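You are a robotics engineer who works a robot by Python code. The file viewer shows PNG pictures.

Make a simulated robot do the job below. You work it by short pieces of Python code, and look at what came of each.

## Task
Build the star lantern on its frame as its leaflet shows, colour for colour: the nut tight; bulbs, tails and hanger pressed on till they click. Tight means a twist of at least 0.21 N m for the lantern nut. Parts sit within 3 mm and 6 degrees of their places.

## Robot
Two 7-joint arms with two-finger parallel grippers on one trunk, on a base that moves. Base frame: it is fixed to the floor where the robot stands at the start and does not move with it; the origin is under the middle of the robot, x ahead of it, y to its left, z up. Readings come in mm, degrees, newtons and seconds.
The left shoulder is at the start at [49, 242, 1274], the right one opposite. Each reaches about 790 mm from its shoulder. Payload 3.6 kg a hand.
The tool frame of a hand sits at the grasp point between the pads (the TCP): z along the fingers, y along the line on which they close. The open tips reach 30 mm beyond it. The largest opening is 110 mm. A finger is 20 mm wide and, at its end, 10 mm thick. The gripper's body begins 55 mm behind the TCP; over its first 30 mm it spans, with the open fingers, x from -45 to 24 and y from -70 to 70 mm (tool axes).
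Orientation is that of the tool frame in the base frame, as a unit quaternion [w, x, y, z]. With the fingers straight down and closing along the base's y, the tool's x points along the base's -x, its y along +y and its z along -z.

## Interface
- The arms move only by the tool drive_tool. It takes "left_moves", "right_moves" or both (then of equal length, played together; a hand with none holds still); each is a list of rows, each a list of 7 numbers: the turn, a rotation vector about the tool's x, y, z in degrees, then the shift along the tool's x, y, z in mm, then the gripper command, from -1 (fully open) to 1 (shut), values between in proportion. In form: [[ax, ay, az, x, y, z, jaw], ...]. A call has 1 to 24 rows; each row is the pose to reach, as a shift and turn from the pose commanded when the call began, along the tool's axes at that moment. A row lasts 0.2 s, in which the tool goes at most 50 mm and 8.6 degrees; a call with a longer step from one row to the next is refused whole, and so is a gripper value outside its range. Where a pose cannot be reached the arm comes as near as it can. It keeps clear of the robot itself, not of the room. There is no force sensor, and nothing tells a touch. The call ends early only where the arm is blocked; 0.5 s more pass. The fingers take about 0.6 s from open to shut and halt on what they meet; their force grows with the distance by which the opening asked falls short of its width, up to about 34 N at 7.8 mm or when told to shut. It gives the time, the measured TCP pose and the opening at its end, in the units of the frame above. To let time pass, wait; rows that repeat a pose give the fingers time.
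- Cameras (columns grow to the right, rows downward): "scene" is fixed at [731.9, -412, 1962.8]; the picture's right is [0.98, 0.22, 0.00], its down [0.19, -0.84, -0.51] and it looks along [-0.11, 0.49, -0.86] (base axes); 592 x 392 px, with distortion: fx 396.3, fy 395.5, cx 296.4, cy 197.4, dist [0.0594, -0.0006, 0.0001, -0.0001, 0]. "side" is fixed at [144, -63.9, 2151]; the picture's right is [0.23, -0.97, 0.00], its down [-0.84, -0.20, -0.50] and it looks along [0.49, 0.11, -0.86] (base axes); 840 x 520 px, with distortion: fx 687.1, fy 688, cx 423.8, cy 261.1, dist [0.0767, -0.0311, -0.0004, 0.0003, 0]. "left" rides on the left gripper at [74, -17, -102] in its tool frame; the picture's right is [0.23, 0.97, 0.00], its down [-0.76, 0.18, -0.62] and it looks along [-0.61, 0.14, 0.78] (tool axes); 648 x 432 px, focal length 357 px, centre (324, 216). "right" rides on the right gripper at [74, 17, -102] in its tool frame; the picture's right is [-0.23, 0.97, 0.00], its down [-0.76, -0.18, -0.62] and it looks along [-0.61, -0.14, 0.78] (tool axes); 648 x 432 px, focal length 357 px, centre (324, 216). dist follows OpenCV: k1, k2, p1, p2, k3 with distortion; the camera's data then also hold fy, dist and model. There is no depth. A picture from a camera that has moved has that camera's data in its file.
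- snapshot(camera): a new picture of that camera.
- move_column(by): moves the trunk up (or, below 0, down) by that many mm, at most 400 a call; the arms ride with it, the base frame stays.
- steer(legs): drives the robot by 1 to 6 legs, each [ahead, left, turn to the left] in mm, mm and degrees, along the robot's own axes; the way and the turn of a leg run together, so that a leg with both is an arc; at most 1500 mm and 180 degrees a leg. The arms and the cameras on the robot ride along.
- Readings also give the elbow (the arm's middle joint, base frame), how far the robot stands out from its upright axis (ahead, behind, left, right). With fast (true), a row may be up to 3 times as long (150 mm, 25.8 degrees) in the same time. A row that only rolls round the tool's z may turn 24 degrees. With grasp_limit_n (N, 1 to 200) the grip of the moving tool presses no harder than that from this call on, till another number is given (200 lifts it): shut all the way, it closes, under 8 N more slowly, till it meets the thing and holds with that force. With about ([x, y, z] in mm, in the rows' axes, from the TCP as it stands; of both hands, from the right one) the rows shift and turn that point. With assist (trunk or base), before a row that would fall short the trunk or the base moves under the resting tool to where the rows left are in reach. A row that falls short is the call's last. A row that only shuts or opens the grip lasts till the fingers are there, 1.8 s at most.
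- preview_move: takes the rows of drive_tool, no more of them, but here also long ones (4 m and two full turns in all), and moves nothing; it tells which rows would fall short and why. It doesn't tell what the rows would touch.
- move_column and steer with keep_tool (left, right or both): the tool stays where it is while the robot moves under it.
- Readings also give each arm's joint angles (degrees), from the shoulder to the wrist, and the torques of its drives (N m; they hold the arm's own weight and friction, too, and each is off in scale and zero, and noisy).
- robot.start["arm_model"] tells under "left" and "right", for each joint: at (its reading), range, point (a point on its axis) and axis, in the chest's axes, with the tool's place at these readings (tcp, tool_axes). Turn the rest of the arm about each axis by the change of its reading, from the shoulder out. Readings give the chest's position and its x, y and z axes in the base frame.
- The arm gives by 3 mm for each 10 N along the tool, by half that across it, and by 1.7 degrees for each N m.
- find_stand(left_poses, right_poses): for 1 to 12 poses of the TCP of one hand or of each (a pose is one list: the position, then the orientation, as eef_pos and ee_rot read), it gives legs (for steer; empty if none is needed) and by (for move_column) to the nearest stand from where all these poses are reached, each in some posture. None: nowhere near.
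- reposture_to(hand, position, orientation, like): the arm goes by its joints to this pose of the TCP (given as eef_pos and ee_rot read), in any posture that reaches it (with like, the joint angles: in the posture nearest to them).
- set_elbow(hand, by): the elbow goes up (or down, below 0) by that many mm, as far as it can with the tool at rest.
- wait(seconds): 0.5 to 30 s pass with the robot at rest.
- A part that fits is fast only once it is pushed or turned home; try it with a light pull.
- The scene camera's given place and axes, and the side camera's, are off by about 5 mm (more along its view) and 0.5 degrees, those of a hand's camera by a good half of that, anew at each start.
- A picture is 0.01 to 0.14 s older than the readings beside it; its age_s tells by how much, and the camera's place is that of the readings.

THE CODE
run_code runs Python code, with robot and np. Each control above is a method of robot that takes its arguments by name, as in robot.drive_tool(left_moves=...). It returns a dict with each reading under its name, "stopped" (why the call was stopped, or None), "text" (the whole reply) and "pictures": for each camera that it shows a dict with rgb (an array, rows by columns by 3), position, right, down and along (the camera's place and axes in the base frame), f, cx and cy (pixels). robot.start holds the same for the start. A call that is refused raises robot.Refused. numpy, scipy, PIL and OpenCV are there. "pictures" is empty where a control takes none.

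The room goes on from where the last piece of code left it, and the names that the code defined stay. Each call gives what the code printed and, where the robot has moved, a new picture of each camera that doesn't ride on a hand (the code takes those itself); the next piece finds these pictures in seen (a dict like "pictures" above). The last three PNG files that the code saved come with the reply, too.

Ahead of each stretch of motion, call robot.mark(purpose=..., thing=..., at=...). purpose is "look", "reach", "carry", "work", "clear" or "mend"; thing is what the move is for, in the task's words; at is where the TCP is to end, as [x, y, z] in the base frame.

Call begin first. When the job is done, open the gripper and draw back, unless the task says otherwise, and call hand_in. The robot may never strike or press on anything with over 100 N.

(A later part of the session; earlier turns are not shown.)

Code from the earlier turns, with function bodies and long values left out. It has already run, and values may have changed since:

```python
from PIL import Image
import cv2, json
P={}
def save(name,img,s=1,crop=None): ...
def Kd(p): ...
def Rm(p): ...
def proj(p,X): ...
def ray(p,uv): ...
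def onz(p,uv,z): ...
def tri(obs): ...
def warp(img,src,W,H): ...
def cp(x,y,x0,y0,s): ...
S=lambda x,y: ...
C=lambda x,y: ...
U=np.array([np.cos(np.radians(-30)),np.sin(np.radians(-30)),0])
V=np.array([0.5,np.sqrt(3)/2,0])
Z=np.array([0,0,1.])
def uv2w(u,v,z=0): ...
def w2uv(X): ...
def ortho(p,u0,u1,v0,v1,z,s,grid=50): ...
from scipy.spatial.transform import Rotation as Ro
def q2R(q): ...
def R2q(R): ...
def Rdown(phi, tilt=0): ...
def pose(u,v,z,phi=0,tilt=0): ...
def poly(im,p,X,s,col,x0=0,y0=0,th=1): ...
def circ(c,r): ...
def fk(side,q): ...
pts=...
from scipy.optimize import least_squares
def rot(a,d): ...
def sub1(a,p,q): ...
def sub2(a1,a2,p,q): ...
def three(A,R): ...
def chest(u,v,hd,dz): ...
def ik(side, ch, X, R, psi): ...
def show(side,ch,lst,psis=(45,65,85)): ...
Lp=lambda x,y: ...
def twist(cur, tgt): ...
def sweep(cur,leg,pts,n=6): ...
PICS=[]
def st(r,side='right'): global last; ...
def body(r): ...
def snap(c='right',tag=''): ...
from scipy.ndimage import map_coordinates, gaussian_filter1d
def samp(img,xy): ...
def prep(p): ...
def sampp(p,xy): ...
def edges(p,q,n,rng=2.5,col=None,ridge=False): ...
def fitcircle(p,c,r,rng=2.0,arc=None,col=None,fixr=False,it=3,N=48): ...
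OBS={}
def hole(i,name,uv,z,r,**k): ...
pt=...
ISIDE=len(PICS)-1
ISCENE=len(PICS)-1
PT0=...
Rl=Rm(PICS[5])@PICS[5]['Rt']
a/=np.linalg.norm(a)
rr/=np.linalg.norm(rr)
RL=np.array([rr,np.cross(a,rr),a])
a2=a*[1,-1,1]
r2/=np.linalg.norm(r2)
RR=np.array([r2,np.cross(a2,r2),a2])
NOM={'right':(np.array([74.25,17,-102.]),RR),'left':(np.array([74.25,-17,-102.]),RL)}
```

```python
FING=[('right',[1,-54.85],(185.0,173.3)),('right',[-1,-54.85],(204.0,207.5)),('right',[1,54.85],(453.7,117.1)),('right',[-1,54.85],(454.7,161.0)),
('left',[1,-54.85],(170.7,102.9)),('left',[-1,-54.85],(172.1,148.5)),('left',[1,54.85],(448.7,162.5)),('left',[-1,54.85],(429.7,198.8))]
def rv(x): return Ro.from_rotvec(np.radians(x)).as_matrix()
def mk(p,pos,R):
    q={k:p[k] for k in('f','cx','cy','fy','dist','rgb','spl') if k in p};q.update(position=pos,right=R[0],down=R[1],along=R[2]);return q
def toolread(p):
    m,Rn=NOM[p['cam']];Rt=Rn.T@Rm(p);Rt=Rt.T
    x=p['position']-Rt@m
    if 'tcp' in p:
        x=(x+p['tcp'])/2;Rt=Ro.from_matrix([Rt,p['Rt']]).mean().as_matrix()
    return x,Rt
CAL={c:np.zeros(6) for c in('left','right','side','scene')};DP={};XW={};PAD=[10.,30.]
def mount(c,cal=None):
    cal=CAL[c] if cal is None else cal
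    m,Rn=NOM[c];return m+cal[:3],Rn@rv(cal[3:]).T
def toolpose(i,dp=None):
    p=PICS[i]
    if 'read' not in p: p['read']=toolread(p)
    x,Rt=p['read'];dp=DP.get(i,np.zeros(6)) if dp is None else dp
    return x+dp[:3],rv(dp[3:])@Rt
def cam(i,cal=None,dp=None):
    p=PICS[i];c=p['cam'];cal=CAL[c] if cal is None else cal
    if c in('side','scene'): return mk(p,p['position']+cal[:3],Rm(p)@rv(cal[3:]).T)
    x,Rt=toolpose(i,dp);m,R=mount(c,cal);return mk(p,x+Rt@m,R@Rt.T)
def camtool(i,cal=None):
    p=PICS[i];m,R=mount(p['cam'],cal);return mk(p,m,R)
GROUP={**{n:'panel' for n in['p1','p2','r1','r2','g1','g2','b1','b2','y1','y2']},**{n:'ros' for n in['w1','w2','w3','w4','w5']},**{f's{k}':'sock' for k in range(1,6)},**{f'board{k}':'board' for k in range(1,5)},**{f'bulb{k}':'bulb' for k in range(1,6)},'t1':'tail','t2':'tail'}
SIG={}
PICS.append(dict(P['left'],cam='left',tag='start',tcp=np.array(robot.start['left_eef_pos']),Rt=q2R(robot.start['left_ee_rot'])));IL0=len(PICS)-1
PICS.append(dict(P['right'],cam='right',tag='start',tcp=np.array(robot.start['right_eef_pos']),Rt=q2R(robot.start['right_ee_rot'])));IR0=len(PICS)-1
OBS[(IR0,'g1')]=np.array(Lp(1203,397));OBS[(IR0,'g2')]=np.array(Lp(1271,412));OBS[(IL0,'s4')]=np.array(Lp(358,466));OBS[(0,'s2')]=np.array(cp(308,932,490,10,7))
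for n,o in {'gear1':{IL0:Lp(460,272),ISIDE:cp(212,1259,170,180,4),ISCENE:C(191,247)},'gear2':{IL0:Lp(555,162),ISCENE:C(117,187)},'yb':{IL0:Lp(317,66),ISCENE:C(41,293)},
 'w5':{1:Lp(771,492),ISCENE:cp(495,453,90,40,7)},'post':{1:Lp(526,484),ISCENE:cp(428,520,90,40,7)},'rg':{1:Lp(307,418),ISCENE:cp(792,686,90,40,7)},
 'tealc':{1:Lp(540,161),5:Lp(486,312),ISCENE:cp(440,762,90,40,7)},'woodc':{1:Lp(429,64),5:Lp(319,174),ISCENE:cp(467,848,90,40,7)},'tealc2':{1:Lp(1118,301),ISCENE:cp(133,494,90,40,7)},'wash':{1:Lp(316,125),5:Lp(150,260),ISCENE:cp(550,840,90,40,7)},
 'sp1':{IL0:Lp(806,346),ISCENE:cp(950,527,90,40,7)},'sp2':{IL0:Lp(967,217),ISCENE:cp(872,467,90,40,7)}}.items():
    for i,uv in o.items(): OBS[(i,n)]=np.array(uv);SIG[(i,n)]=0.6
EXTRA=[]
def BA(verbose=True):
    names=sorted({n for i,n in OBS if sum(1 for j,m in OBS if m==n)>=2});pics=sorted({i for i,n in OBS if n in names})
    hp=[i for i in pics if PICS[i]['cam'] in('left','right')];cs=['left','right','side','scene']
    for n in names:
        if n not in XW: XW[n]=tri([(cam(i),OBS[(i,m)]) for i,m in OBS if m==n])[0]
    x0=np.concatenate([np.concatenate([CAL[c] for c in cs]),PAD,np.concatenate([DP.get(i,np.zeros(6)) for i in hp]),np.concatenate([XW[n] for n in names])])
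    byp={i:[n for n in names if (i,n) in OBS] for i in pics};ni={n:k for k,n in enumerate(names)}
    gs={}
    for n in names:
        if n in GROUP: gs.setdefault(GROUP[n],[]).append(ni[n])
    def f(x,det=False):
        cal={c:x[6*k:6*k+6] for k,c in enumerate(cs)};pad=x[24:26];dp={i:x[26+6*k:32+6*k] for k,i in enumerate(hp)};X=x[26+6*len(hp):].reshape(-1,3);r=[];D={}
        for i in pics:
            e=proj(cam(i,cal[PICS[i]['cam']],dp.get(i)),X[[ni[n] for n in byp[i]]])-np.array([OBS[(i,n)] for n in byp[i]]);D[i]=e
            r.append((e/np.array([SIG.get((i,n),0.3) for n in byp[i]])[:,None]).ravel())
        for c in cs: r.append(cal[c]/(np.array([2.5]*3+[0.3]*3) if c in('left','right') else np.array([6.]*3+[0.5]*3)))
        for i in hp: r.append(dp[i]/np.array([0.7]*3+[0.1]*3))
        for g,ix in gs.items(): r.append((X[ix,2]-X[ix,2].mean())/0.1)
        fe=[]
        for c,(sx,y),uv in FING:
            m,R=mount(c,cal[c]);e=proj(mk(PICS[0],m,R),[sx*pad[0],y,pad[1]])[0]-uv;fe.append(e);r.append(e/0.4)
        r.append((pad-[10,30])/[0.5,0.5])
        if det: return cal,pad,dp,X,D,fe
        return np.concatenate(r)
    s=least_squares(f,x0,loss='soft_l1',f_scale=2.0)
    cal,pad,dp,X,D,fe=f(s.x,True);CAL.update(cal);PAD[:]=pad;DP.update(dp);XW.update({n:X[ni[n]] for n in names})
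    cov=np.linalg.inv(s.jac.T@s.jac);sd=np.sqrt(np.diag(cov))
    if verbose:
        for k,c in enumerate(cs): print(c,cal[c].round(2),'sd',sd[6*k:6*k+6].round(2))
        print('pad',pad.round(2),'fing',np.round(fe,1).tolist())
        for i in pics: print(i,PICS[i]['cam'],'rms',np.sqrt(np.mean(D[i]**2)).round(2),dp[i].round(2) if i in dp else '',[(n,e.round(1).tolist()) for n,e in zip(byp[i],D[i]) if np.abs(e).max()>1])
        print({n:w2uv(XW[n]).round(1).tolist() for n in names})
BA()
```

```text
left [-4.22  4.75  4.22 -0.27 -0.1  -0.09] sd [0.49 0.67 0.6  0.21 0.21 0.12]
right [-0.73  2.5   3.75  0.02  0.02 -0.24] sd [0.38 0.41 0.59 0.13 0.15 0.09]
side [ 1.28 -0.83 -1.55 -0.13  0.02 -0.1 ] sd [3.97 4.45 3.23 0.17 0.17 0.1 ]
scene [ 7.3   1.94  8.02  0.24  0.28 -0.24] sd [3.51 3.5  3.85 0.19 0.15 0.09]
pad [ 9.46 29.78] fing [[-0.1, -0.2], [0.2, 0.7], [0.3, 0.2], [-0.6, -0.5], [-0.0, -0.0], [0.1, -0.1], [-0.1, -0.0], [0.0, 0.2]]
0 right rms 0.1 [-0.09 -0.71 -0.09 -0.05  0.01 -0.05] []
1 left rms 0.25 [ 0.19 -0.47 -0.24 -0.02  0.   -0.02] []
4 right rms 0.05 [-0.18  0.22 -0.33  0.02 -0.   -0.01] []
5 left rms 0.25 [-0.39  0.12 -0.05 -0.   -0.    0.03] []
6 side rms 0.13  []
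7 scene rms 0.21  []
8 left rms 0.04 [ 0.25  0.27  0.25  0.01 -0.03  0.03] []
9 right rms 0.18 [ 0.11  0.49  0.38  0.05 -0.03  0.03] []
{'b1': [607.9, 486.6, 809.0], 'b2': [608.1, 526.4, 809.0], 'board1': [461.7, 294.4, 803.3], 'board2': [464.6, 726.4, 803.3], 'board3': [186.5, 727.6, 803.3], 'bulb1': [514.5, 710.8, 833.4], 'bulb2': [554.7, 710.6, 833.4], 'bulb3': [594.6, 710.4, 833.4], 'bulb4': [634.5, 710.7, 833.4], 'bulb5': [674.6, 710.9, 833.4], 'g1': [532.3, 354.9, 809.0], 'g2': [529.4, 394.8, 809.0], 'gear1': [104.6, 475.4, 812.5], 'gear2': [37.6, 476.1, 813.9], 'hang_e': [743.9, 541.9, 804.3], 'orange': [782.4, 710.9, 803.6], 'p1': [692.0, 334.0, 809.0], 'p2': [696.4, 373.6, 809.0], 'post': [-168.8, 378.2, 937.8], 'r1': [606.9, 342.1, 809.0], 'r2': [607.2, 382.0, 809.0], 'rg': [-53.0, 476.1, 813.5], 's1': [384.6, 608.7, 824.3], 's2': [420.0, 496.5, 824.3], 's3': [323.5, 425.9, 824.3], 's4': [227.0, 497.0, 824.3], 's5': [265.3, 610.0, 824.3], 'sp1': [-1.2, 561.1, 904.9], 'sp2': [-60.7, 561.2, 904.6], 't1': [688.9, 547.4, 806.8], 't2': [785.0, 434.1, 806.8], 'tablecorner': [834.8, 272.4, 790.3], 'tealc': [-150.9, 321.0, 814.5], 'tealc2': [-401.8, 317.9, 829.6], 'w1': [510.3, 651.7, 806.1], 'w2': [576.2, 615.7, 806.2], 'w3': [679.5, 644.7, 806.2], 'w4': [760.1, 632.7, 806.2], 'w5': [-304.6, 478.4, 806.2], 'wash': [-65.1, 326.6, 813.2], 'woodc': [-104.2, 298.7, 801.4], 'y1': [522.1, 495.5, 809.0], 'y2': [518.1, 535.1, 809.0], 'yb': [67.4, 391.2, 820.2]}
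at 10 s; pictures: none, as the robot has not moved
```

```python
def fitline(p,A,B,nrm,rng=2.0,col=None,ridge=False,N=20):
    # returns offset along 3D direction nrm of the segment A-B
    A,B,nrm=map(lambda a:np.array(a,float),(A,B,nrm));X=A+np.linspace(0,1,N)[:,None]*(B-A);off=0
    for k in range(2):
        q=proj(p,X+off*nrm);tq=q[-1]-q[0];n=np.array([-tq[1],tq[0]])/np.linalg.norm(tq)
        dn=(proj(p,X+(off+.01)*nrm)-q)@n/.01
        if dn.mean()<0:n=-n;dn=-dn
        e,g=edges(p,q,np.tile(n,(N,1)),rng if k==0 else 1.2,col,ridge);ok=g>0.5
        if ok.sum()<3: return np.nan,np.nan
        d=((e-q)@n/dn)[ok];off+=np.median(d)
    return round(off,2),round(np.std(d),2)
def pframe(n):
    a,b=XW[n+'1'],XW[n+'2'];ex=(b-a)*[1,1,0];ex/=np.linalg.norm(ex);return a,ex,np.cross(Z,ex)
for n in 'rgpby':
    o,ex,ey=pframe(n);print(n,np.linalg.norm(XW[n+'2']-XW[n+'1']).round(2),np.degrees(np.arctan2(ex@-U,ex@V)).round(2))
for i in(0,4):
  for n in 'by':
    o,ex,ey=pframe(n);L=lambda x,y,z=0:o+x*ex+y*ey+z*Z
    print(i,n,'root trim',fitline(cam(i),L(-36,-5),L(-36,5),ex,3,col=[1,1,0],ridge=True),'root bottom z',fitline(cam(i),L(-37,-5,-10),L(-37,5,-10),Z,4))
o,ex,ey=pframe('r')
im=ortho(cam(4),570,650,300,430,809,10,grid=10);im2=ortho(cam(4),570,650,430,560,809,10,grid=10);save('a.png',np.hstack([im,im2]))
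```

```text
r 39.82 -0.33
g 39.96 4.14
p 39.84 -6.35
b 39.78 -0.33
y 39.78 5.85
0 b root trim (np.float64(0.48), np.float64(0.14)) root bottom z (np.float64(-0.48), np.float64(0.12))
0 y root trim (np.float64(-0.11), np.float64(0.06)) root bottom z (np.float64(-1.33), np.float64(0.22))
4 b root trim (np.float64(0.46), np.float64(0.16)) root bottom z (np.float64(-1.18), np.float64(0.17))
4 y root trim (np.float64(-0.09), np.float64(0.05)) root bottom z (np.float64(-1.4), np.float64(0.11))
at 10 s; pictures: a.png
```

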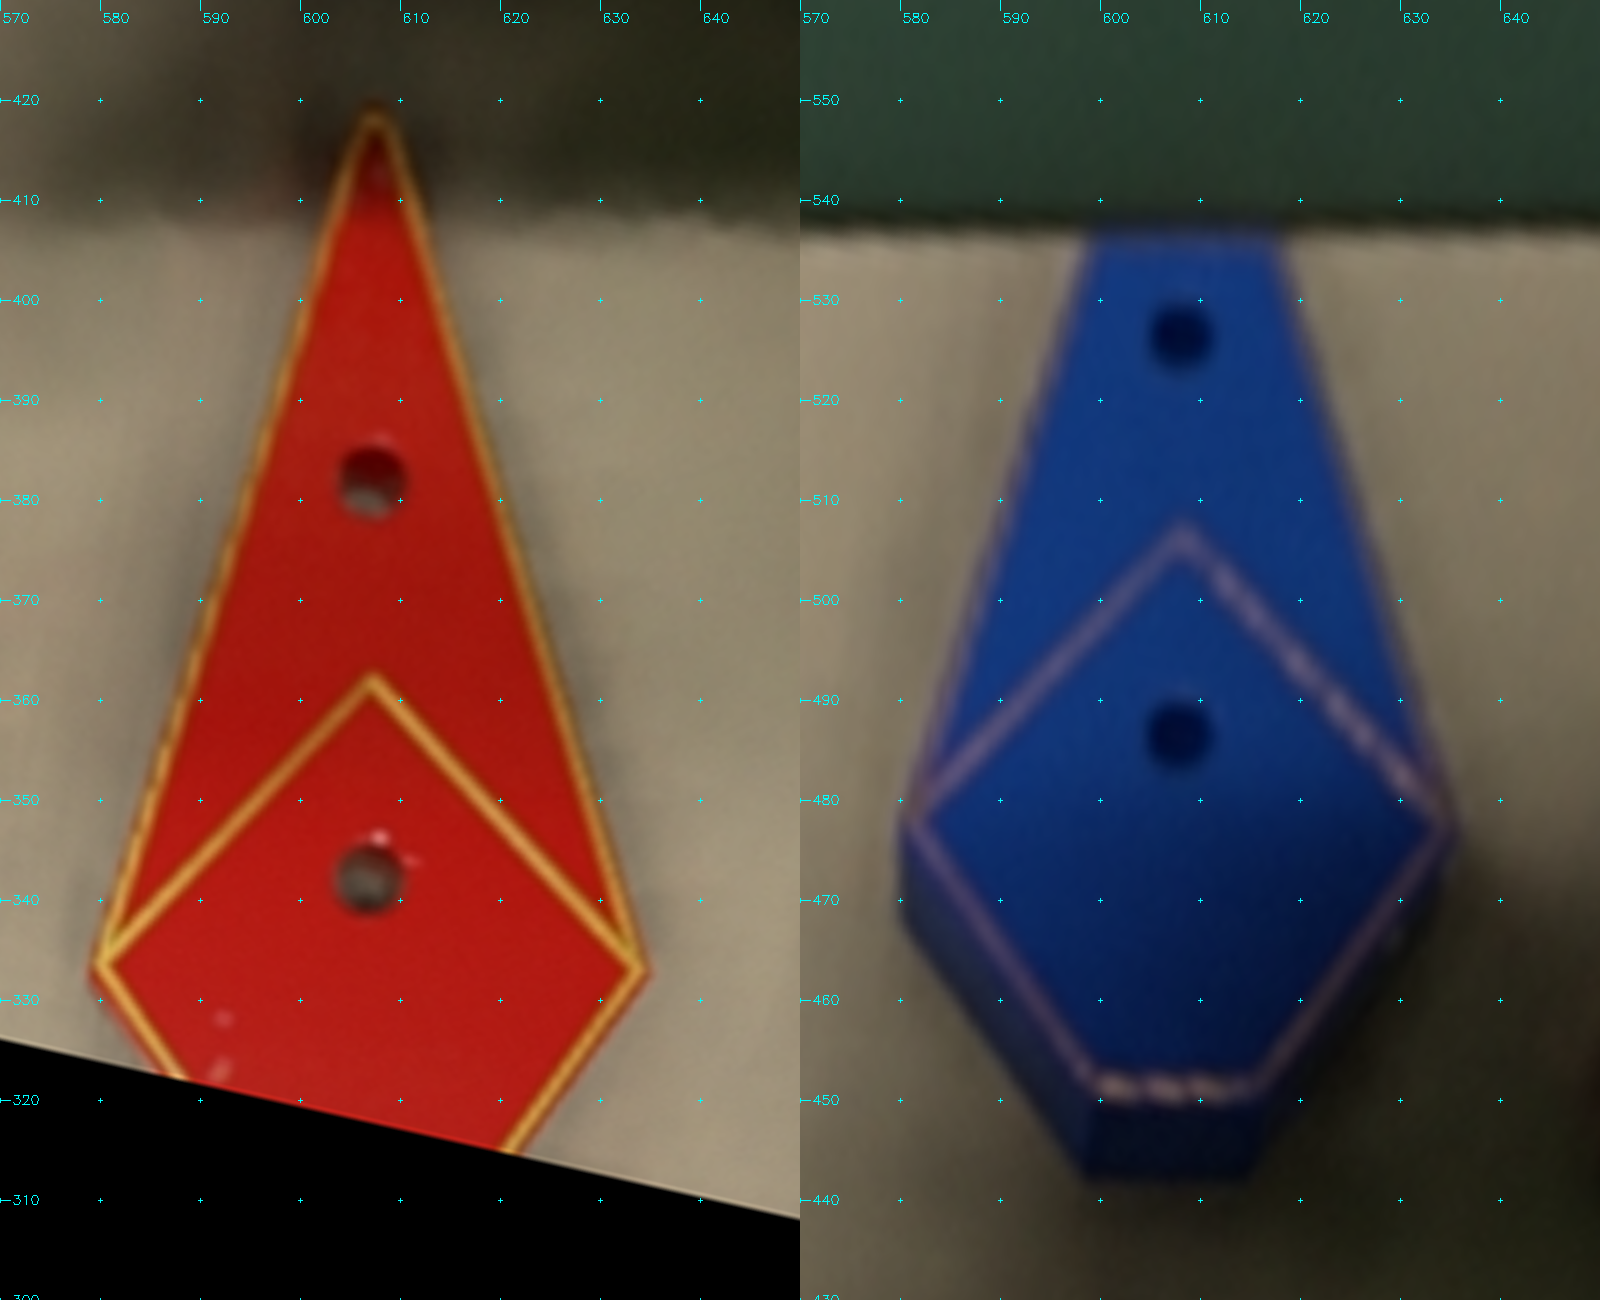

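```python
CUR={};JAW={'right':110.,'left':110.}
def setcur(side,x,R): CUR[side]=(np.array(x,float),np.array(R))
def phi_of(R,ref=90):
    f=-R[:,0];return (np.degrees(np.arctan2(f[1],f[0]))-60-ref+180)%360-180+ref
PHI={'right':0.,'left':0.}
def plan(side,wps,vmax=42.,wmax=8.2,rnd=25.,ease=2.0,nmin=2):
    # wps: list of (u,v,z,phi,width); returns list of (x,R,width)
    x0,R0=CUR[side];p0=phi_of(R0,PHI[side])
    W=np.array([[*w2uv(x0),p0,JAW[side]]]+[list(w) for w in wps],float)
    cost=lambda d:np.sqrt((np.linalg.norm(d[...,:3],axis=-1)/vmax)**2+1e-9)
    Q=[W[0]]
    for k in range(1,len(W)-1):
        a,b,c=W[k-1],W[k],W[k+1];la=np.linalg.norm((b-a)[:3]);lc=np.linalg.norm((c-b)[:3])
        fa=min(rnd/max(la,1e-6),0.5);fc=min(rnd/max(lc,1e-6),0.5);s=b+(a-b)*fa;e=b+(c-b)*fc
        for t_ in np.linspace(0,1,12): Q.append((1-t_)**2*s+2*t_*(1-t_)*b+t_**2*e)
    Q.append(W[-1]);Q=np.array(Q);d=np.diff(Q,axis=0)
    c=np.maximum(np.linalg.norm(d[:,:3],axis=1)/vmax,np.abs(d[:,3])/wmax)+1e-6;s=np.r_[0,np.cumsum(c)];Ltot=s[-1]
    n=max(nmin,int(np.ceil(Ltot+ease)));e=min(ease,n/2)
    tt=np.arange(1,n+1);vp=1/(n-e)
    pr=np.where(tt<e,0.5*vp*tt**2/e,np.where(tt<=n-e,vp*(tt-e/2),1-0.5*vp*(n-tt)**2/e))
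    out=[];Rerr=R0@Rdown(p0).T;rve=Ro.from_matrix(Rerr).as_rotvec()
    for f in pr:
        w=np.array([np.interp(f*Ltot,s,Q[:,j]) for j in range(5)])
        out.append((uv2w(*w[:3]),Ro.from_rotvec(rve*(1-f)).as_matrix()@Rdown(w[3]),w[4],w[3]))
    return out
def torows(side,path):
    x0,R0=CUR[side]
    return [[*map(float,np.degrees(Ro.from_matrix(R0.T@R).as_rotvec())),*map(float,R0.T@(x-x0)),float(np.clip(1-w/55,-1,1))] for x,R,w,ph in path]
def run(side,path,check=True,**kw):
    while path:
        seg,path=path[:24],path[24:];rows=torows(side,seg)
        if check:
            pv=robot.preview_move(**{side+'_moves':rows})
            if 'short' in pv['text']: print('PREVIEW',pv['text']);raise RuntimeError('preview')
        r=robot.drive_tool(**{side+'_moves':rows},**kw)
        setcur(side,seg[-1][0],seg[-1][1]);JAW[side]=seg[-1][2];PHI[side]=seg[-1][3];st(r,side)
        if r['stopped']: print(r['text']);raise RuntimeError('stopped')
    return r
def go(side,wps,kw={},**k): return run(side,plan(side,wps,**k),**kw)
def grip(side,w,**kw):
    r=robot.drive_tool(**{side+'_moves':[[0,0,0,0,0,0,float(np.clip(1-w/55,-1,1))]]},**kw);JAW[side]=w;st(r,side);return r
def sync(side,i):
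    x,R=toolpose(i);print('sync: actual-assumed',w2uv(x-CUR[side][0]).round(2) if side in CUR else None,np.degrees(w2uv(Ro.from_matrix(R@CUR[side][1].T).as_rotvec())).round(2) if side in CUR else None);setcur(side,x,R)
sync('right',4)
print(robot.preview_move(right_moves=torows('right',plan('right',[(607,357,852,-0.3,58)])))['text'])
robot.mark(purpose='reach',thing='red star point',at=uv2w(607,357,830).round().tolist())
r=go('right',[(607,357,852,-0.3,58)],vmax=25)
p=snap('right','pre red');save('r.png',p['rgb'],2);print(p['Rt'].T@(p['position']-p['tcp']))
```

```text
sync: actual-assumed None None
every row is in reach
right t 12.0 stop None tcp [607.2 358.3 851.5] phi -0.15 zax [-0.31 -0.08] w 58.0 q [15.6, 91.0, -32.4, 135.3, 95.3, -83.7, 72.6] elb [ 787.  161. 1146.]
pic 10 right pre red
[  73.7382459    15.74359757 -101.50719298]
at 12 s; pictures: scene, side, r.png
```

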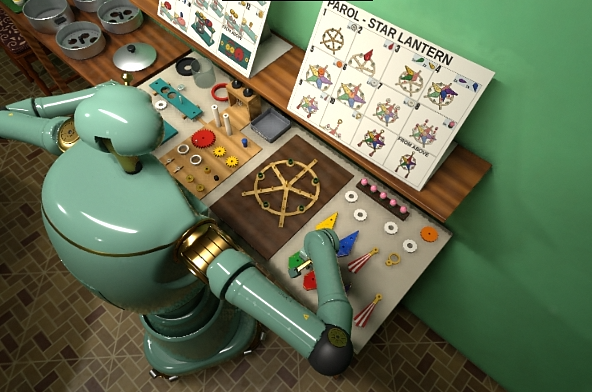

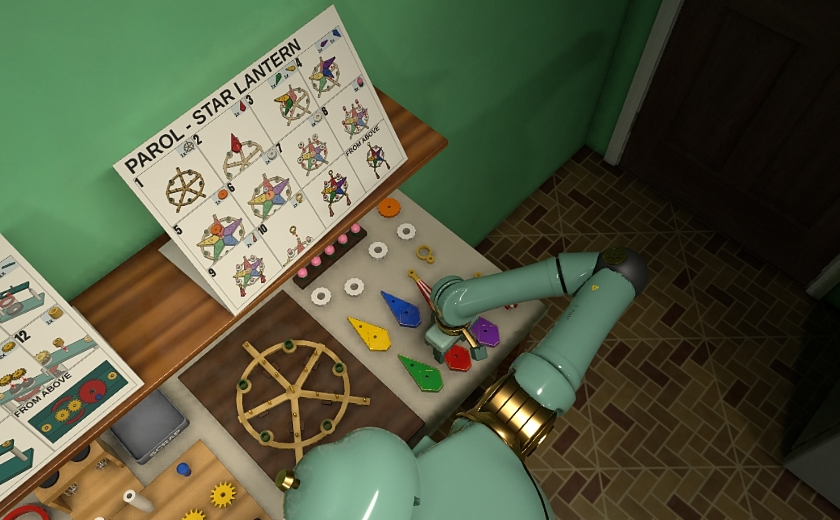

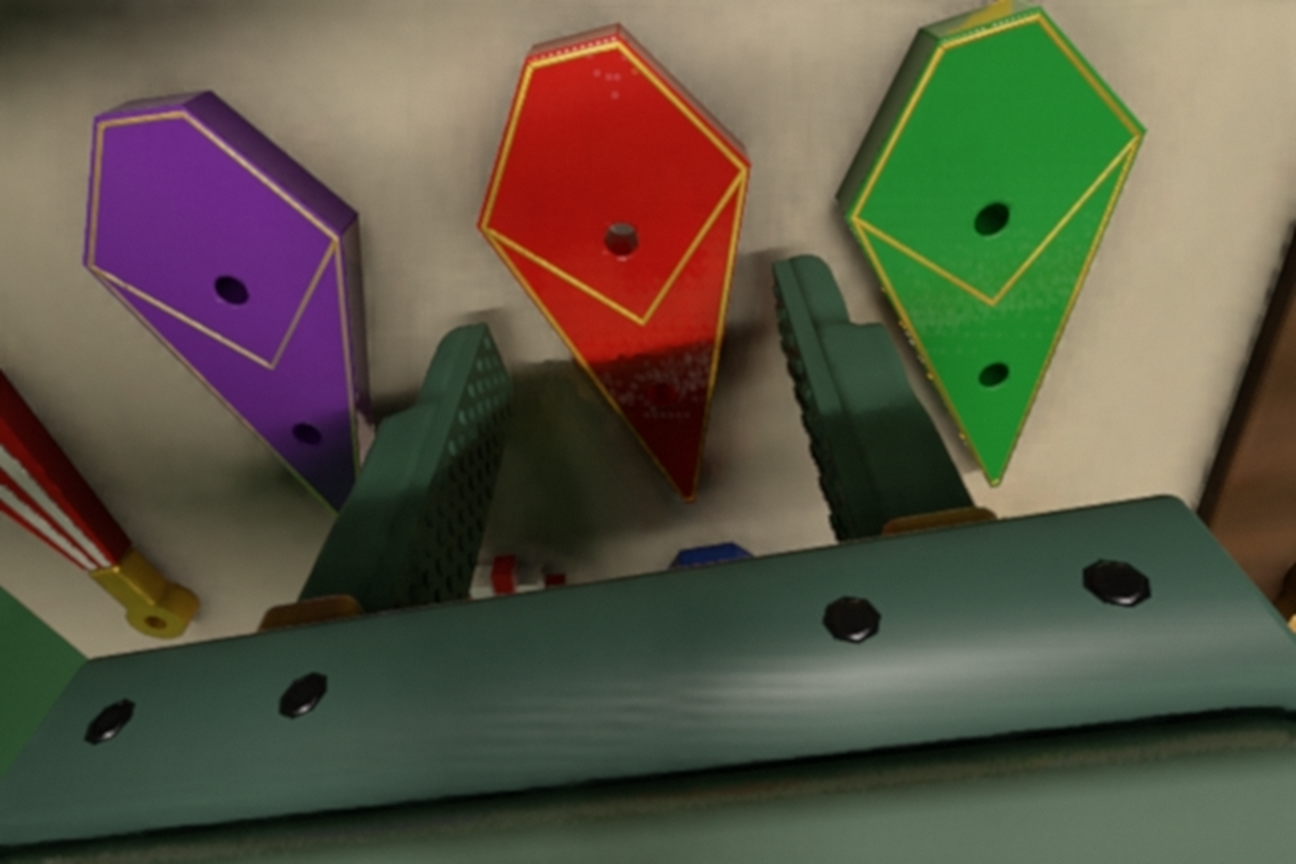

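```python
def gmask(i):
    p=PICS[i]
    if 'mask' in p: return p['mask']
    m=np.zeros((432,648),np.uint8);c=camtool(i);h=p['w']/2
    body={'right':[[0,400],[20,345],[42,325],[585,243],[600,250],[648,300],[648,432],[0,432]],'left':[[0,222],[585,308],[648,395],[648,432],[0,432]]}[p['cam']]
    cv2.fillPoly(m,[np.int32(body)],1)
    for s in(-1,1):
        for (x0,x1,y0,y1,z0,z1) in[(-10.5,10.5,-0.7,10.5,0,30.5),(-11,11,-0.7,16,-55,12)]:
            X=[[x,s*(h+y),z] for x in(x0,x1) for y in(y0,y1) for z in(z0,z1)]
            cv2.fillConvexPoly(m,cv2.convexHull(np.int32(np.round(proj(c,X)))),1)
    p['mask']=cv2.dilate(m,np.ones((5,5),np.uint8));return p['mask']
def visible(i,q):
    H,W=PICS[i]['rgb'].shape[:2]
    ok=(q[:,0]>3)&(q[:,0]<W-4)&(q[:,1]>3)&(q[:,1]<H-4)
    if PICS[i]['cam'] in('left','right'):
        m=gmask(i);ok&=m[np.clip(np.round(q[:,1]).astype(int),0,H-1),np.clip(np.round(q[:,0]).astype(int),0,W-1)]==0
    return ok
def peak(p,q,n,rng,kind,col=None):
    s=np.arange(-rng-3,rng+3.001,0.1);I=sampp(p,q[:,None,:]+s[None,:,None]*n[:,None,:])
    if kind=='ridge':
        G=-gaussian_filter1d(I,9,axis=1,order=2)*100
    else: G=gaussian_filter1d(I,5,axis=1,order=1)*10
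    g=np.linalg.norm(G,axis=2) if col is None else G@np.array(col,float)
    g=g[:,30:-30];s=s[30:-30];a=np.arange(len(q))
    ismax=np.zeros_like(g,bool);ismax[:,1:-1]=(g[:,1:-1]>=g[:,:-2])&(g[:,1:-1]>g[:,2:])
    sc=np.where(ismax,g*np.exp(-0.5*(s/(rng*1.0))**2),-1);i=np.argmax(sc,1)
    return q+s[i][:,None]*n,np.where(sc[a,i]>0,g[a,i],0)
def seg(A,B,N,m0=0.08,m1=0.92):
    A,B=np.array(A,float),np.array(B,float);t_=np.linspace(m0,m1,N)[:,None];return A+t_*(B-A),np.tile((B-A)/np.linalg.norm(B-A),(N,1))
def arc(c,r,N=32,a0=0,a1=360):
    a=np.radians(a0+(a1-a0)*(np.arange(N)+0.5)/N);return np.array(c,float)+r*np.stack([np.cos(a),np.sin(a),0*a],1),np.stack([-np.sin(a),np.cos(a),0*a],1)
def fitmodel(views,model,x0,sig,rngs=(4,2,1.2),thr=3,draw=None,fs=0.25,verbose=False):
    # views: list of (pic index, camera dict); model(x,i)-> list of (X,T,kind,col)
    x=np.array(x0,float);sig=np.array(sig,float);free=sig>0
    for rng in rngs:
        data=[]
        for i,c in views:
            prep(PICS[i]);M=model(x,i);E=[];Nn=[];OK=[]
            for X,Tn,kind,col in M:
                q=proj(c,X);tq=proj(c,X+0.01*Tn)-q;n=np.stack([-tq[:,1],tq[:,0]],1);n/=np.linalg.norm(n,axis=1,keepdims=True)+1e-12
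                e,g=peak(PICS[i],q,n,rng,kind,col);E.append(e);Nn.append(n);OK.append((g>thr)&visible(i,q))
            data.append((i,c,np.vstack(E),np.vstack(Nn),np.concatenate(OK)))
        def f(y,pri=True):
            xx=x.copy();xx[free]=y;r=[]
            for i,c,E,Nn,OK in data:
                X=np.vstack([m[0] for m in model(xx,i)]);r.append(np.sum((proj(c,X)-E)*Nn,1)[OK])
            if pri: r.append(((xx-x0)[free]/sig[free])*fs)
            return np.concatenate(r)
        s=least_squares(f,x[free],loss='cauchy' if rng<3 else 'soft_l1',f_scale=fs*(1.5 if rng<3 else 3));x[free]=s.x
    res=f(s.x,False);sd=np.zeros(len(x));sd[free]=np.sqrt(np.diag(np.linalg.inv(s.jac.T@s.jac)))*max(0.15,1.48*np.median(np.abs(res)))
    if verbose: print('n',len(res),'mad',round(1.48*np.median(np.abs(res)),3),'inl',round(np.mean(np.abs(res)<0.6),2))
    if draw:
        i,c,E,Nn,OK=data[-1];q=proj(c,np.vstack([m[0] for m in model(x,i)]));overlay(draw,i,[(q[OK],(0,255,255)),(q[~OK],(255,0,255))])
    return x,sd
def overlay(name,i,sets,crop=None,s=None,gam=0.7):
    img=PICS[i]['rgb'];H,W=img.shape[:2]
    if crop is None:
        al=np.vstack([q for q,c in sets]);crop=[int(max(0,al[:,0].min()-15)),int(max(0,al[:,1].min()-15)),int(min(W,al[:,0].max()+15)),int(min(H,al[:,1].max()+15))]
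    x0,y0,x1,y1=crop;s=s or max(2,min(12,int(1200/max(x1-x0,y1-y0))))
    im=np.array(Image.fromarray(np.uint8(255*(img[y0:y1,x0:x1]/255.)**gam)).resize(((x1-x0)*s,(y1-y0)*s),Image.BICUBIC))
    for q,col in sets:
        for a in (q-[x0,y0]+0.5)*s-0.5:
            if np.all(np.abs(a)<5000): cv2.circle(im,(int(a[0]*8),int(a[1]*8)),10,col,-1,cv2.LINE_AA,3)
    Image.fromarray(im).save(name)
PS=np.array([-35.5,7.7,-8.6,26.8,76.6,0.9,20.2,0.2,3.35,40.])
RCOL={'r':[0.3,1,0.3],'g':[1,0.3,0.2],'p':[0.5,1,0],'b':[1,0.7,0],'y':None}
def panel_local(ps,n):
    xr,yr,xs,ys,xt,yt,xa,zt,rh,d=ps;out=[]
    for s in(-1,1):
        out+=[(*seg([xr,s*yr,zt],[xs,s*ys,zt],16,0.1,0.85),'ridge',RCOL[n]),(*seg([xs,s*ys,zt],[xt,s*yt,zt],30,0.12,0.9),'ridge',RCOL[n]),(*seg([xs,s*ys,zt],[xa,0,zt],24,0.15,0.92),'ridge',RCOL[n])]
    out+=[(*seg([xr,-yr,zt],[xr,yr,zt],8,0.2,0.8),'ridge',RCOL[n]),(*arc([0,0,0],rh),'edge',None),(*arc([d,0,0],rh),'edge',None)]
    return out
def place(M,o,R): return [(o+X@R.T,Tn@R.T,k,c) for X,Tn,k,c in M]
def Ryaw(phi): return rot(Z,60+phi)
PAN={}
for n in 'rgpby':
    o,ex,ey=pframe(n);PAN[n]=np.r_[o,np.degrees(np.arctan2(ex@-U,ex@V))]
for n,uv in {'p1':(231,290),'p2':(307,433),'r1':(621,239),'g1':(992,218),'g2':(993,374),'t2':(155,622)}.items(): hole(10,n,Lp(*uv),809,3.3)
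BA(False);print(DP[10].round(2))
def m3(x,i):
    return sum([place(panel_local(x[12:],n),x[4*k:4*k+3],Ryaw(x[4*k+3])) for k,n in enumerate('rgp')],[])
x,sd=fitmodel([(i,cam(i)) for i in(4,10)],m3,np.r_[PAN['r'],PAN['g'],PAN['p'],PS],[3,3,0,3]*3+[2]*7+[0.01,1,1],rngs=(2.5,1.5,1.2),draw='a.png',verbose=True)
print(x[12:].round(2),sd[12:].round(2))
```

```text
10 p1 [698.22 335.17 809.  ] 3.46 0.1
10 p2 [703.12 375.78 809.  ] 3.47 0.18
10 r1 [611.2  343.81 809.  ] 3.62 0.22
10 g1 [534.97 357.47 809.  ] 3.48 0.14
10 g2 [532.21 398.09 809.  ] 3.43 0.12
10 t2 [791.17 434.9  809.  ] 3.24 0.09
[-0.52 -0.38  0.1  -0.01  0.03  0.03]
n 1137 mad 0.147 inl 0.97
[-35.37   8.07  -8.77  26.88  76.59   0.84  19.94  -0.17   3.39  39.85] [0.02 0.02 0.02 0.01 1.15 0.35 0.02 0.02 0.01 0.02]
at 12 s; pictures: a.png
```

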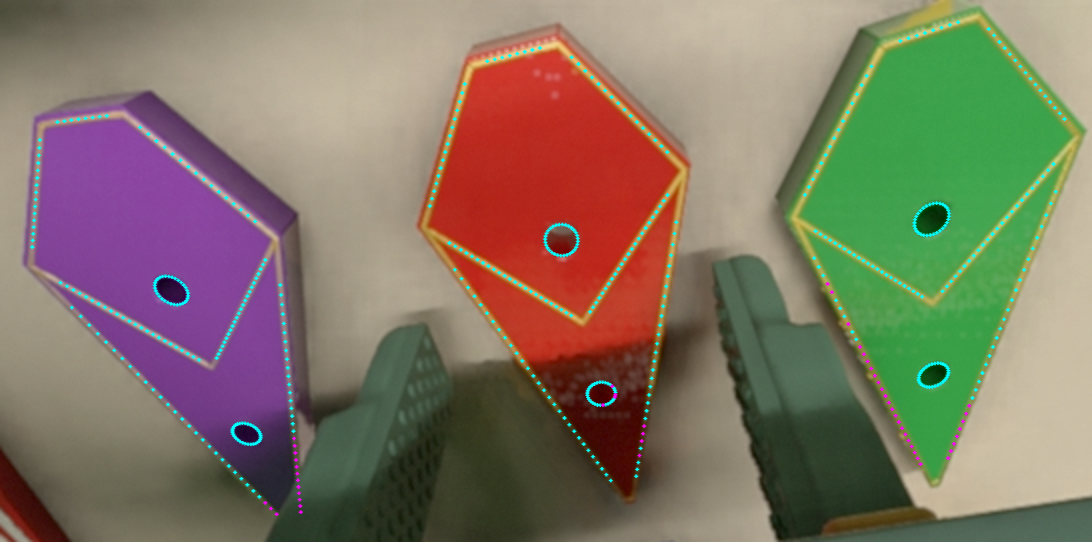

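```python
PS=x[12:].copy();PS[7]=0
def Rp(x): return rv(x[4]*U+x[5]*V)@Ryaw(x[3])
KP={'1':[0,0,0],'2':[PS[9],0,0],'a':[PS[2],PS[3],0],'b':[PS[2],-PS[3],0],'c':[PS[0],0,0]}
def panelobs(i,n,pre=None,x0=None,rngs=(4,2,1.2),draw=None):
    c=cam(i);pre=pre or n
    x,sd=fitmodel([(i,c)],lambda x,i:place(panel_local(PS,n),x[:3],Rp(x)),np.r_[PAN[n] if x0 is None else x0,0,0],[3,3,2,3,.5,.5],rngs=rngs,draw=draw,verbose=True)
    for k,l in KP.items():
        q=proj(c,x[:3]+Rp(x)@l)
        if visible(i,q)[0]: OBS[(i,pre+k)]=q[0];SIG[(i,pre+k)]=0.2;GROUP[pre+k]='panel' if pre==n else 'onframe'
    print(i,n,w2uv(x[:3]).round(2),x[3:].round(2));return x
for i,ns in[(0,'rgpby'),(4,'rgpby'),(10,'rgp')]:
    for n in ns: panelobs(i,n,rngs=(2,1.2))
BA()
for n in 'rgpby':
    o,ex,ey=pframe(n);PAN[n]=np.r_[o,np.degrees(np.arctan2(ex@-U,ex@V))];print(n,w2uv(o).round(2),PAN[n][3].round(2),np.linalg.norm(XW[n+'2']-XW[n+'1']).round(2))
sync('right',10)
def pgrip(n,d=15): o,ex,ey=pframe(n);return w2uv(o+d*ex)
print(pgrip('r'))
```

```text
n 166 mad 0.148 inl 0.98
0 r [607.18 342.74 807.62] [-0.4   0.28  0.24]
n 143 mad 0.134 inl 0.99
0 g [532.53 355.41 808.47] [ 4.22 -0.11 -0.14]
n 174 mad 0.147 inl 0.99
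0 p [692.26 334.58 808.29] [-6.46  0.5   0.06]
n 162 mad 0.122 inl 0.96
0 b [608.13 487.71 807.62] [-0.32  0.28 -0.1 ]
n 184 mad 0.275 inl 0.91
0 y [524.24 489.22 819.4 ] [ 5.63 -1.29 -0.64]
n 187 mad 0.147 inl 1.0
4 r [607.11 342.56 808.58] [-0.42 -0.05  0.12]
n 167 mad 0.108 inl 0.99
4 g [532.61 355.17 809.36] [ 4.16 -0.09 -0.44]
n 200 mad 0.142 inl 0.98
4 p [692.06 334.37 809.02] [-6.5   0.11  0.03]
n 146 mad 0.139 inl 1.0
4 b [608.11 487.71 808.22] [-0.37  0.57  0.1 ]
n 126 mad 0.161 inl 0.96
4 y [523.15 493.79 811.14] [5.94 0.35 1.24]
n 204 mad 0.168 inl 0.96
10 r [607.08 342.54 808.72] [-0.4   0.48  0.34]
n 182 mad 0.142 inl 0.97
10 g [532.56 355.33 808.91] [ 4.23 -0.04 -0.22]
n 197 mad 0.142 inl 1.0
10 p [691.82 334.29 809.21] [-6.57  0.11  0.2 ]
left [-1.2   7.91  5.3   0.68 -1.36  0.47] sd [0.66 0.85 0.67 0.26 0.29 0.15]
right [-0.63  2.4   3.64 -0.04 -0.02 -0.22] sd [0.33 0.35 0.6  0.11 0.13 0.09]
side [  5.37  -5.6  -13.98   0.14  -0.04  -0.16] sd [4.17 4.75 3.96 0.19 0.18 0.1 ]
scene [ 9.41  4.25  2.22  0.26  0.41 -0.29] sd [3.71 3.61 3.71 0.19 0.16 0.1 ]
pad [ 9.53 29.67] fing [[-0.1, -0.2], [0.4, 1.0], [0.3, -0.0], [-0.6, -0.5], [-0.4, 0.3], [0.6, -0.3], [-0.1, -0.1], [-0.0, 0.1]]
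0 right rms 0.1 [ 0.36 -0.7  -0.43 -0.02  0.02 -0.1 ] []
1 left rms 0.25 [-0.73 -1.07 -0.74 -0.07  0.08 -0.04] []
4 right rms 0.08 [ 0.18  0.53 -0.41  0.02 -0.03 -0.03] []
5 left rms 0.25 [ 0.32  0.17  0.13 -0.   -0.02  0.04] []
6 side rms 0.22  []
7 scene rms 14.89  [('post', [0.1, -1.1]), ('yb', [123.0, 66.1])]
8 left rms 89.94 [-0.26  0.6   0.37 -0.07 -0.21 -0.08] [('yb', [-78.9, 301.4])]
9 right rms 0.27 [ 0.35  0.53  0.6   0.07 -0.06  0.  ] []
10 right rms 0.06 [-0.47 -0.21  0.56 -0.03  0.04  0.04] []
{'b1': [608.0, 486.1, 810.2], 'b2': [608.4, 525.9, 810.2], 'ba': [581.3, 477.6, 810.2], 'bb': [634.6, 477.2, 810.2], 'bc': [607.7, 450.9, 810.2], 'board1': [462.8, 294.9, 806.9], 'board2': [466.4, 723.2, 806.9], 'board3': [190.9, 724.8, 806.9], 'bulb1': [516.0, 708.0, 835.9], 'bulb2': [555.8, 707.7, 835.9], 'bulb3': [595.4, 707.5, 835.9], 'bulb4': [635.0, 707.7, 835.9], 'bulb5': [674.7, 707.8, 835.9], 'g1': [532.7, 355.2, 810.2], 'g2': [529.9, 394.7, 810.2], 'ga': [506.7, 344.5, 810.2], 'gb': [560.1, 348.4, 810.2], 'gear1': [109.3, 474.2, 815.6], 'gear2': [41.4, 475.3, 816.7], 'hang_e': [743.2, 540.6, 805.6], 'orange': [781.6, 708.2, 805.3], 'p1': [691.4, 334.2, 810.2], 'p2': [696.0, 373.6, 810.2], 'pa': [663.9, 328.6, 810.2], 'pb': [716.9, 322.4, 810.2], 'post': [-168.1, 380.9, 936.4], 'r1': [606.9, 342.3, 810.2], 'r2': [607.2, 382.0, 810.2], 'ra': [580.1, 333.8, 810.2], 'rb': [633.5, 333.3, 810.2], 'rg': [-49.0, 477.6, 818.3], 's1': [386.9, 605.5, 829.9], 's2': [422.8, 493.9, 829.9], 's3': [326.1, 424.6, 829.9], 's4': [232.2, 494.5, 830.0], 's5': [268.9, 606.9, 829.9], 'sp1': [1.2, 561.5, 904.7], 'sp2': [-58.4, 561.5, 903.8], 't1': [688.7, 546.3, 808.1], 't2': [784.0, 433.6, 808.1], 'tablecorner': [833.3, 273.5, 789.8], 'tealc': [-149.1, 323.4, 813.8], 'tealc2': [-392.2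, 318.4, 836.2], 'w1': [511.4, 649.5, 808.8], 'w2': [576.8, 613.6, 808.8], 'w3': [679.2, 642.1, 808.8], 'w4': [759.1, 630.1, 808.8], 'w5': [-300.5, 481.0, 808.8], 'wash': [-62.6, 328.0, 814.6], 'woodc': [-101.9, 300.7, 800.9], 'y1': [522.9, 495.0, 810.2], 'y2': [519.0, 534.9, 810.2], 'yb': [550.8, 488.7, 810.1], 'yc': [526.5, 459.3, 810.2]}
r [606.92 342.32 810.18] -0.48 39.67
g [532.75 355.18 810.16] 4.13 39.66
p [691.44 334.2  810.18] -6.62 39.7
b [608.04 486.12 810.19] -0.46 39.8
y [522.87 495.01 810.19] 5.55 40.1
sync: actual-assumed [ 0.61  1.1  -0.2 ] [-0.14  0.31  0.15]
[607.04025099 357.32314672 810.17604754]
at 12 s; pictures: none, as the robot has not moved
```

```python
OBS[(IL0,'bush')]=OBS.pop((IL0,'yb'));OBS[(ISCENE,'bush')]=OBS.pop((ISCENE,'yb'));SIG[(IL0,'bush')]=SIG[(ISCENE,'bush')]=0.6
for k in list(OBS):
    if k[1] in('ya','yb','yc'): del OBS[k]
for n in('ya','yb','yc'): XW.pop(n,None)
hole(0,'y1',Lp(846,310),805,3.3);hole(0,'y2',Lp(856,371),805,3.3);hole(4,'y1',Lp(913,461),805,3.3);OBS.pop((4,'y2'),None)
BA()
for n in 'rgpby':
    o,ex,ey=pframe(n);PAN[n]=np.r_[o,np.degrees(np.arctan2(ex@-U,ex@V))];print(n,w2uv(o).round(2),PAN[n][3].round(2),np.linalg.norm(XW[n+'2']-XW[n+'1']).round(2))
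sync('right',10);print(w2uv(CUR['right'][0]),pgrip('r'))
for i in(4,10):
  for n in 'bygrp':
    o,ex,ey=pframe(n);L=lambda x,y,z=0:o+x*ex+y*ey+z*Z
    print(i,n,'root bottom z',fitline(cam(i),L(-36.3,-5,-12),L(-36.3,5,-12),Z,2))
```

```text
0 y1 [524.75 500.43 805.  ] 3.11 0.06
0 y2 [520.8  540.88 805.  ] 3.04 0.04
4 y1 [524.5  501.85 805.  ] 3.3 0.07
left [-4.2   4.68  4.25 -0.29 -0.12 -0.1 ] sd [0.48 0.66 0.6  0.21 0.2  0.12]
right [-0.79  2.47  3.71  0.01  0.04 -0.25] sd [0.32 0.35 0.58 0.11 0.13 0.09]
side [ 1.04 -1.06 -1.73 -0.11  0.01 -0.1 ] sd [3.89 4.4  3.21 0.17 0.16 0.1 ]
scene [ 7.5   2.02  8.3   0.24  0.28 -0.23] sd [3.49 3.48 3.75 0.19 0.15 0.09]
pad [ 9.46 29.78] fing [[-0.1, -0.2], [0.2, 0.7], [0.3, 0.2], [-0.6, -0.5], [-0.0, -0.0], [0.1, -0.1], [-0.1, -0.0], [-0.0, 0.2]]
0 right rms 0.08 [ 0.09 -0.55  0.01 -0.03 -0.01 -0.07] []
1 left rms 0.25 [ 0.21 -0.48 -0.23 -0.02 -0.   -0.02] []
4 right rms 0.05 [ 0.04  0.49 -0.56  0.02 -0.04 -0.02] []
5 left rms 0.25 [-0.4   0.14 -0.05 -0.   -0.    0.03] []
6 side rms 0.13  []
7 scene rms 0.21  []
8 left rms 0.04 [ 0.28  0.32  0.26  0.01 -0.03  0.03] []
9 right rms 0.22 [ 0.2   0.47  0.43  0.05 -0.04  0.01] []
10 right rms 0.06 [-0.57 -0.42  0.06 -0.02  0.05  0.04] []
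{'b1': [608.0, 486.9, 808.8], 'b2': [608.3, 526.9, 808.8], 'ba': [581.2, 478.3, 808.8], 'bb': [634.7, 477.9, 808.8], 'bc': [607.8, 451.5, 808.8], 'board1': [461.8, 294.6, 803.2], 'board2': [464.7, 726.8, 803.2], 'board3': [186.5, 727.9, 803.2], 'bulb1': [514.6, 711.2, 833.3], 'bulb2': [554.8, 711.0, 833.3], 'bulb3': [594.7, 710.8, 833.3], 'bulb4': [634.7, 711.1, 833.3], 'bulb5': [674.8, 711.3, 833.3], 'bush': [67.4, 391.4, 820.1], 'g1': [532.5, 355.3, 808.8], 'g2': [529.6, 395.0, 808.8], 'ga': [506.3, 344.5, 808.8], 'gb': [559.9, 348.5, 808.8], 'gear1': [104.6, 475.5, 812.5], 'gear2': [37.7, 476.3, 813.8], 'hang_e': [744.1, 542.2, 804.2], 'orange': [782.5, 711.3, 803.5], 'p1': [692.1, 334.3, 808.8], 'p2': [696.6, 374.0, 808.8], 'pa': [664.4, 328.7, 808.8], 'pb': [717.8, 322.5, 808.8], 'post': [-168.8, 378.3, 937.7], 'r1': [607.0, 342.4, 808.8], 'r2': [607.3, 382.3, 808.8], 'ra': [580.1, 333.9, 808.8], 'rb': [633.8, 333.4, 808.8], 'rg': [-53.0, 476.3, 813.4], 's1': [384.7, 609.0, 824.3], 's2': [420.0, 496.8, 824.3], 's3': [323.5, 426.1, 824.3], 's4': [227.1, 497.2, 824.3], 's5': [265.4, 610.2, 824.3], 'sp1': [-1.2, 561.2, 904.9], 'sp2': [-60.7, 561.4, 904.5], 't1': [689.0, 547.8, 806.6], 't2': [785.2, 434.5, 806.6], 'tablecorner': [835.0, 272.7, 790.0], 'tealc': [-150.9, 321.1, 814.3], 'tealc2': [-402.4, 318.2, 829.0], 'w1': [510.3, 652.1, 806.1], 'w2': [576.3, 616.0, 806.1], 'w3': [679.6, 645.0, 806.1], 'w4': [760.3, 633.1, 806.1], 'w5': [-304.7, 478.6, 806.1], 'wash': [-65.1, 326.7, 813.1], 'woodc': [-104.2, 298.8, 801.3], 'y1': [522.2, 495.8, 808.8], 'y2': [518.2, 535.4, 808.8]}
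r [607.04 342.42 808.8 ] -0.42 39.87
g [532.48 355.26 808.78] 4.16 39.84
p [692.08 334.35 808.8 ] -6.54 39.91
b [608.01 486.9  808.81] -0.4 39.97
y [522.24 495.78 808.8 ] 5.87 39.81
sync: actual-assumed [ 0.02 -0.23 -0.5 ] [-0.    0.02  0.01]
[607.62475798 357.87456388 851.2954224 ] [607.14933643 357.42207204 808.80022215]
4 b root bottom z (np.float64(-0.13), np.float64(0.16))
4 y root bottom z (np.float64(-0.37), np.float64(0.1))
4 g root bottom z (nan, nan)
4 r root bottom z (nan, nan)
4 p root bottom z (nan, nan)
10 b root bottom z (np.float64(-0.17), np.float64(0.07))
10 y root bottom z (np.float64(1.13), np.float64(0.24))
10 g root bottom z (np.float64(-1.57), np.float64(0.18))
10 r root bottom z (np.float64(-4.05), np.float64(0.19))
10 p root bottom z (np.float64(-3.26), np.float64(0.52))
at 12 s; pictures: none, as the robot has not moved
```

```python
g=pgrip('r')
r=go('right',[(g[0],g[1],830,PAN['r'][3],58)],vmax=12)
r=grip('right',0,grasp_limit_n=15)
p=snap('right','grip red');save('r.png',p['rgb'],2);print(p['Rt'].T@(p['position']-p['tcp']))
def inhand(i,n,x0,sig=(3,3,2,3,1,1),draw=None,rngs=(5,2.5,1.2)):
    # pose in the 'H' frame: tool frame as if the tool stood at the origin with phi=0
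    c=camH(i)
    x,sd=fitmodel([(i,c)],lambda x,i:place(panel_local(PS,n),x[:3],Rp(x)),x0,sig,rngs=rngs,draw=draw,verbose=True)
    print('in hand',w2uv(x[:3]).round(2),x[3:].round(2),'sd',sd.round(2));return x
def camH(i):
    m,R=mount(PICS[i]['cam']);R0=Rdown(0);return mk(PICS[i],R0@m,R@R0.T)
i=len(PICS)-1;H0=np.r_[uv2w(0,-15,-21.2),0,0,0]
xh=inhand(i,'r',H0,draw='a.png')
```

```text
right t 13.2 stop None tcp [607.2 356.3 831.9] phi -0.77 zax [0.12 0.2 ] w 58.0 q [14.2, 87.7, -33.8, 133.7, 90.9, -83.9, 73.5] elb [ 791.  159. 1125.]
right t 14.4 stop None tcp [607.2 356.8 831.9] phi -0.67 zax [ 0.3  -0.17] w 45.4 q [14.4, 87.3, -33.6, 133.6, 91.3, -84.7, 73.6] elb [ 790.  158. 1125.]
pic 11 right grip red
[ 72.33955429  16.86611581 -99.77491179]
n 187 mad 0.154 inl 0.94
in hand [  0.4  -16.04 -21.79] [0.18 0.14 0.41] sd [0.02 0.01 0.04 0.02 0.06 0.09]
at 14 s; pictures: scene, side, r.png, a.png
```

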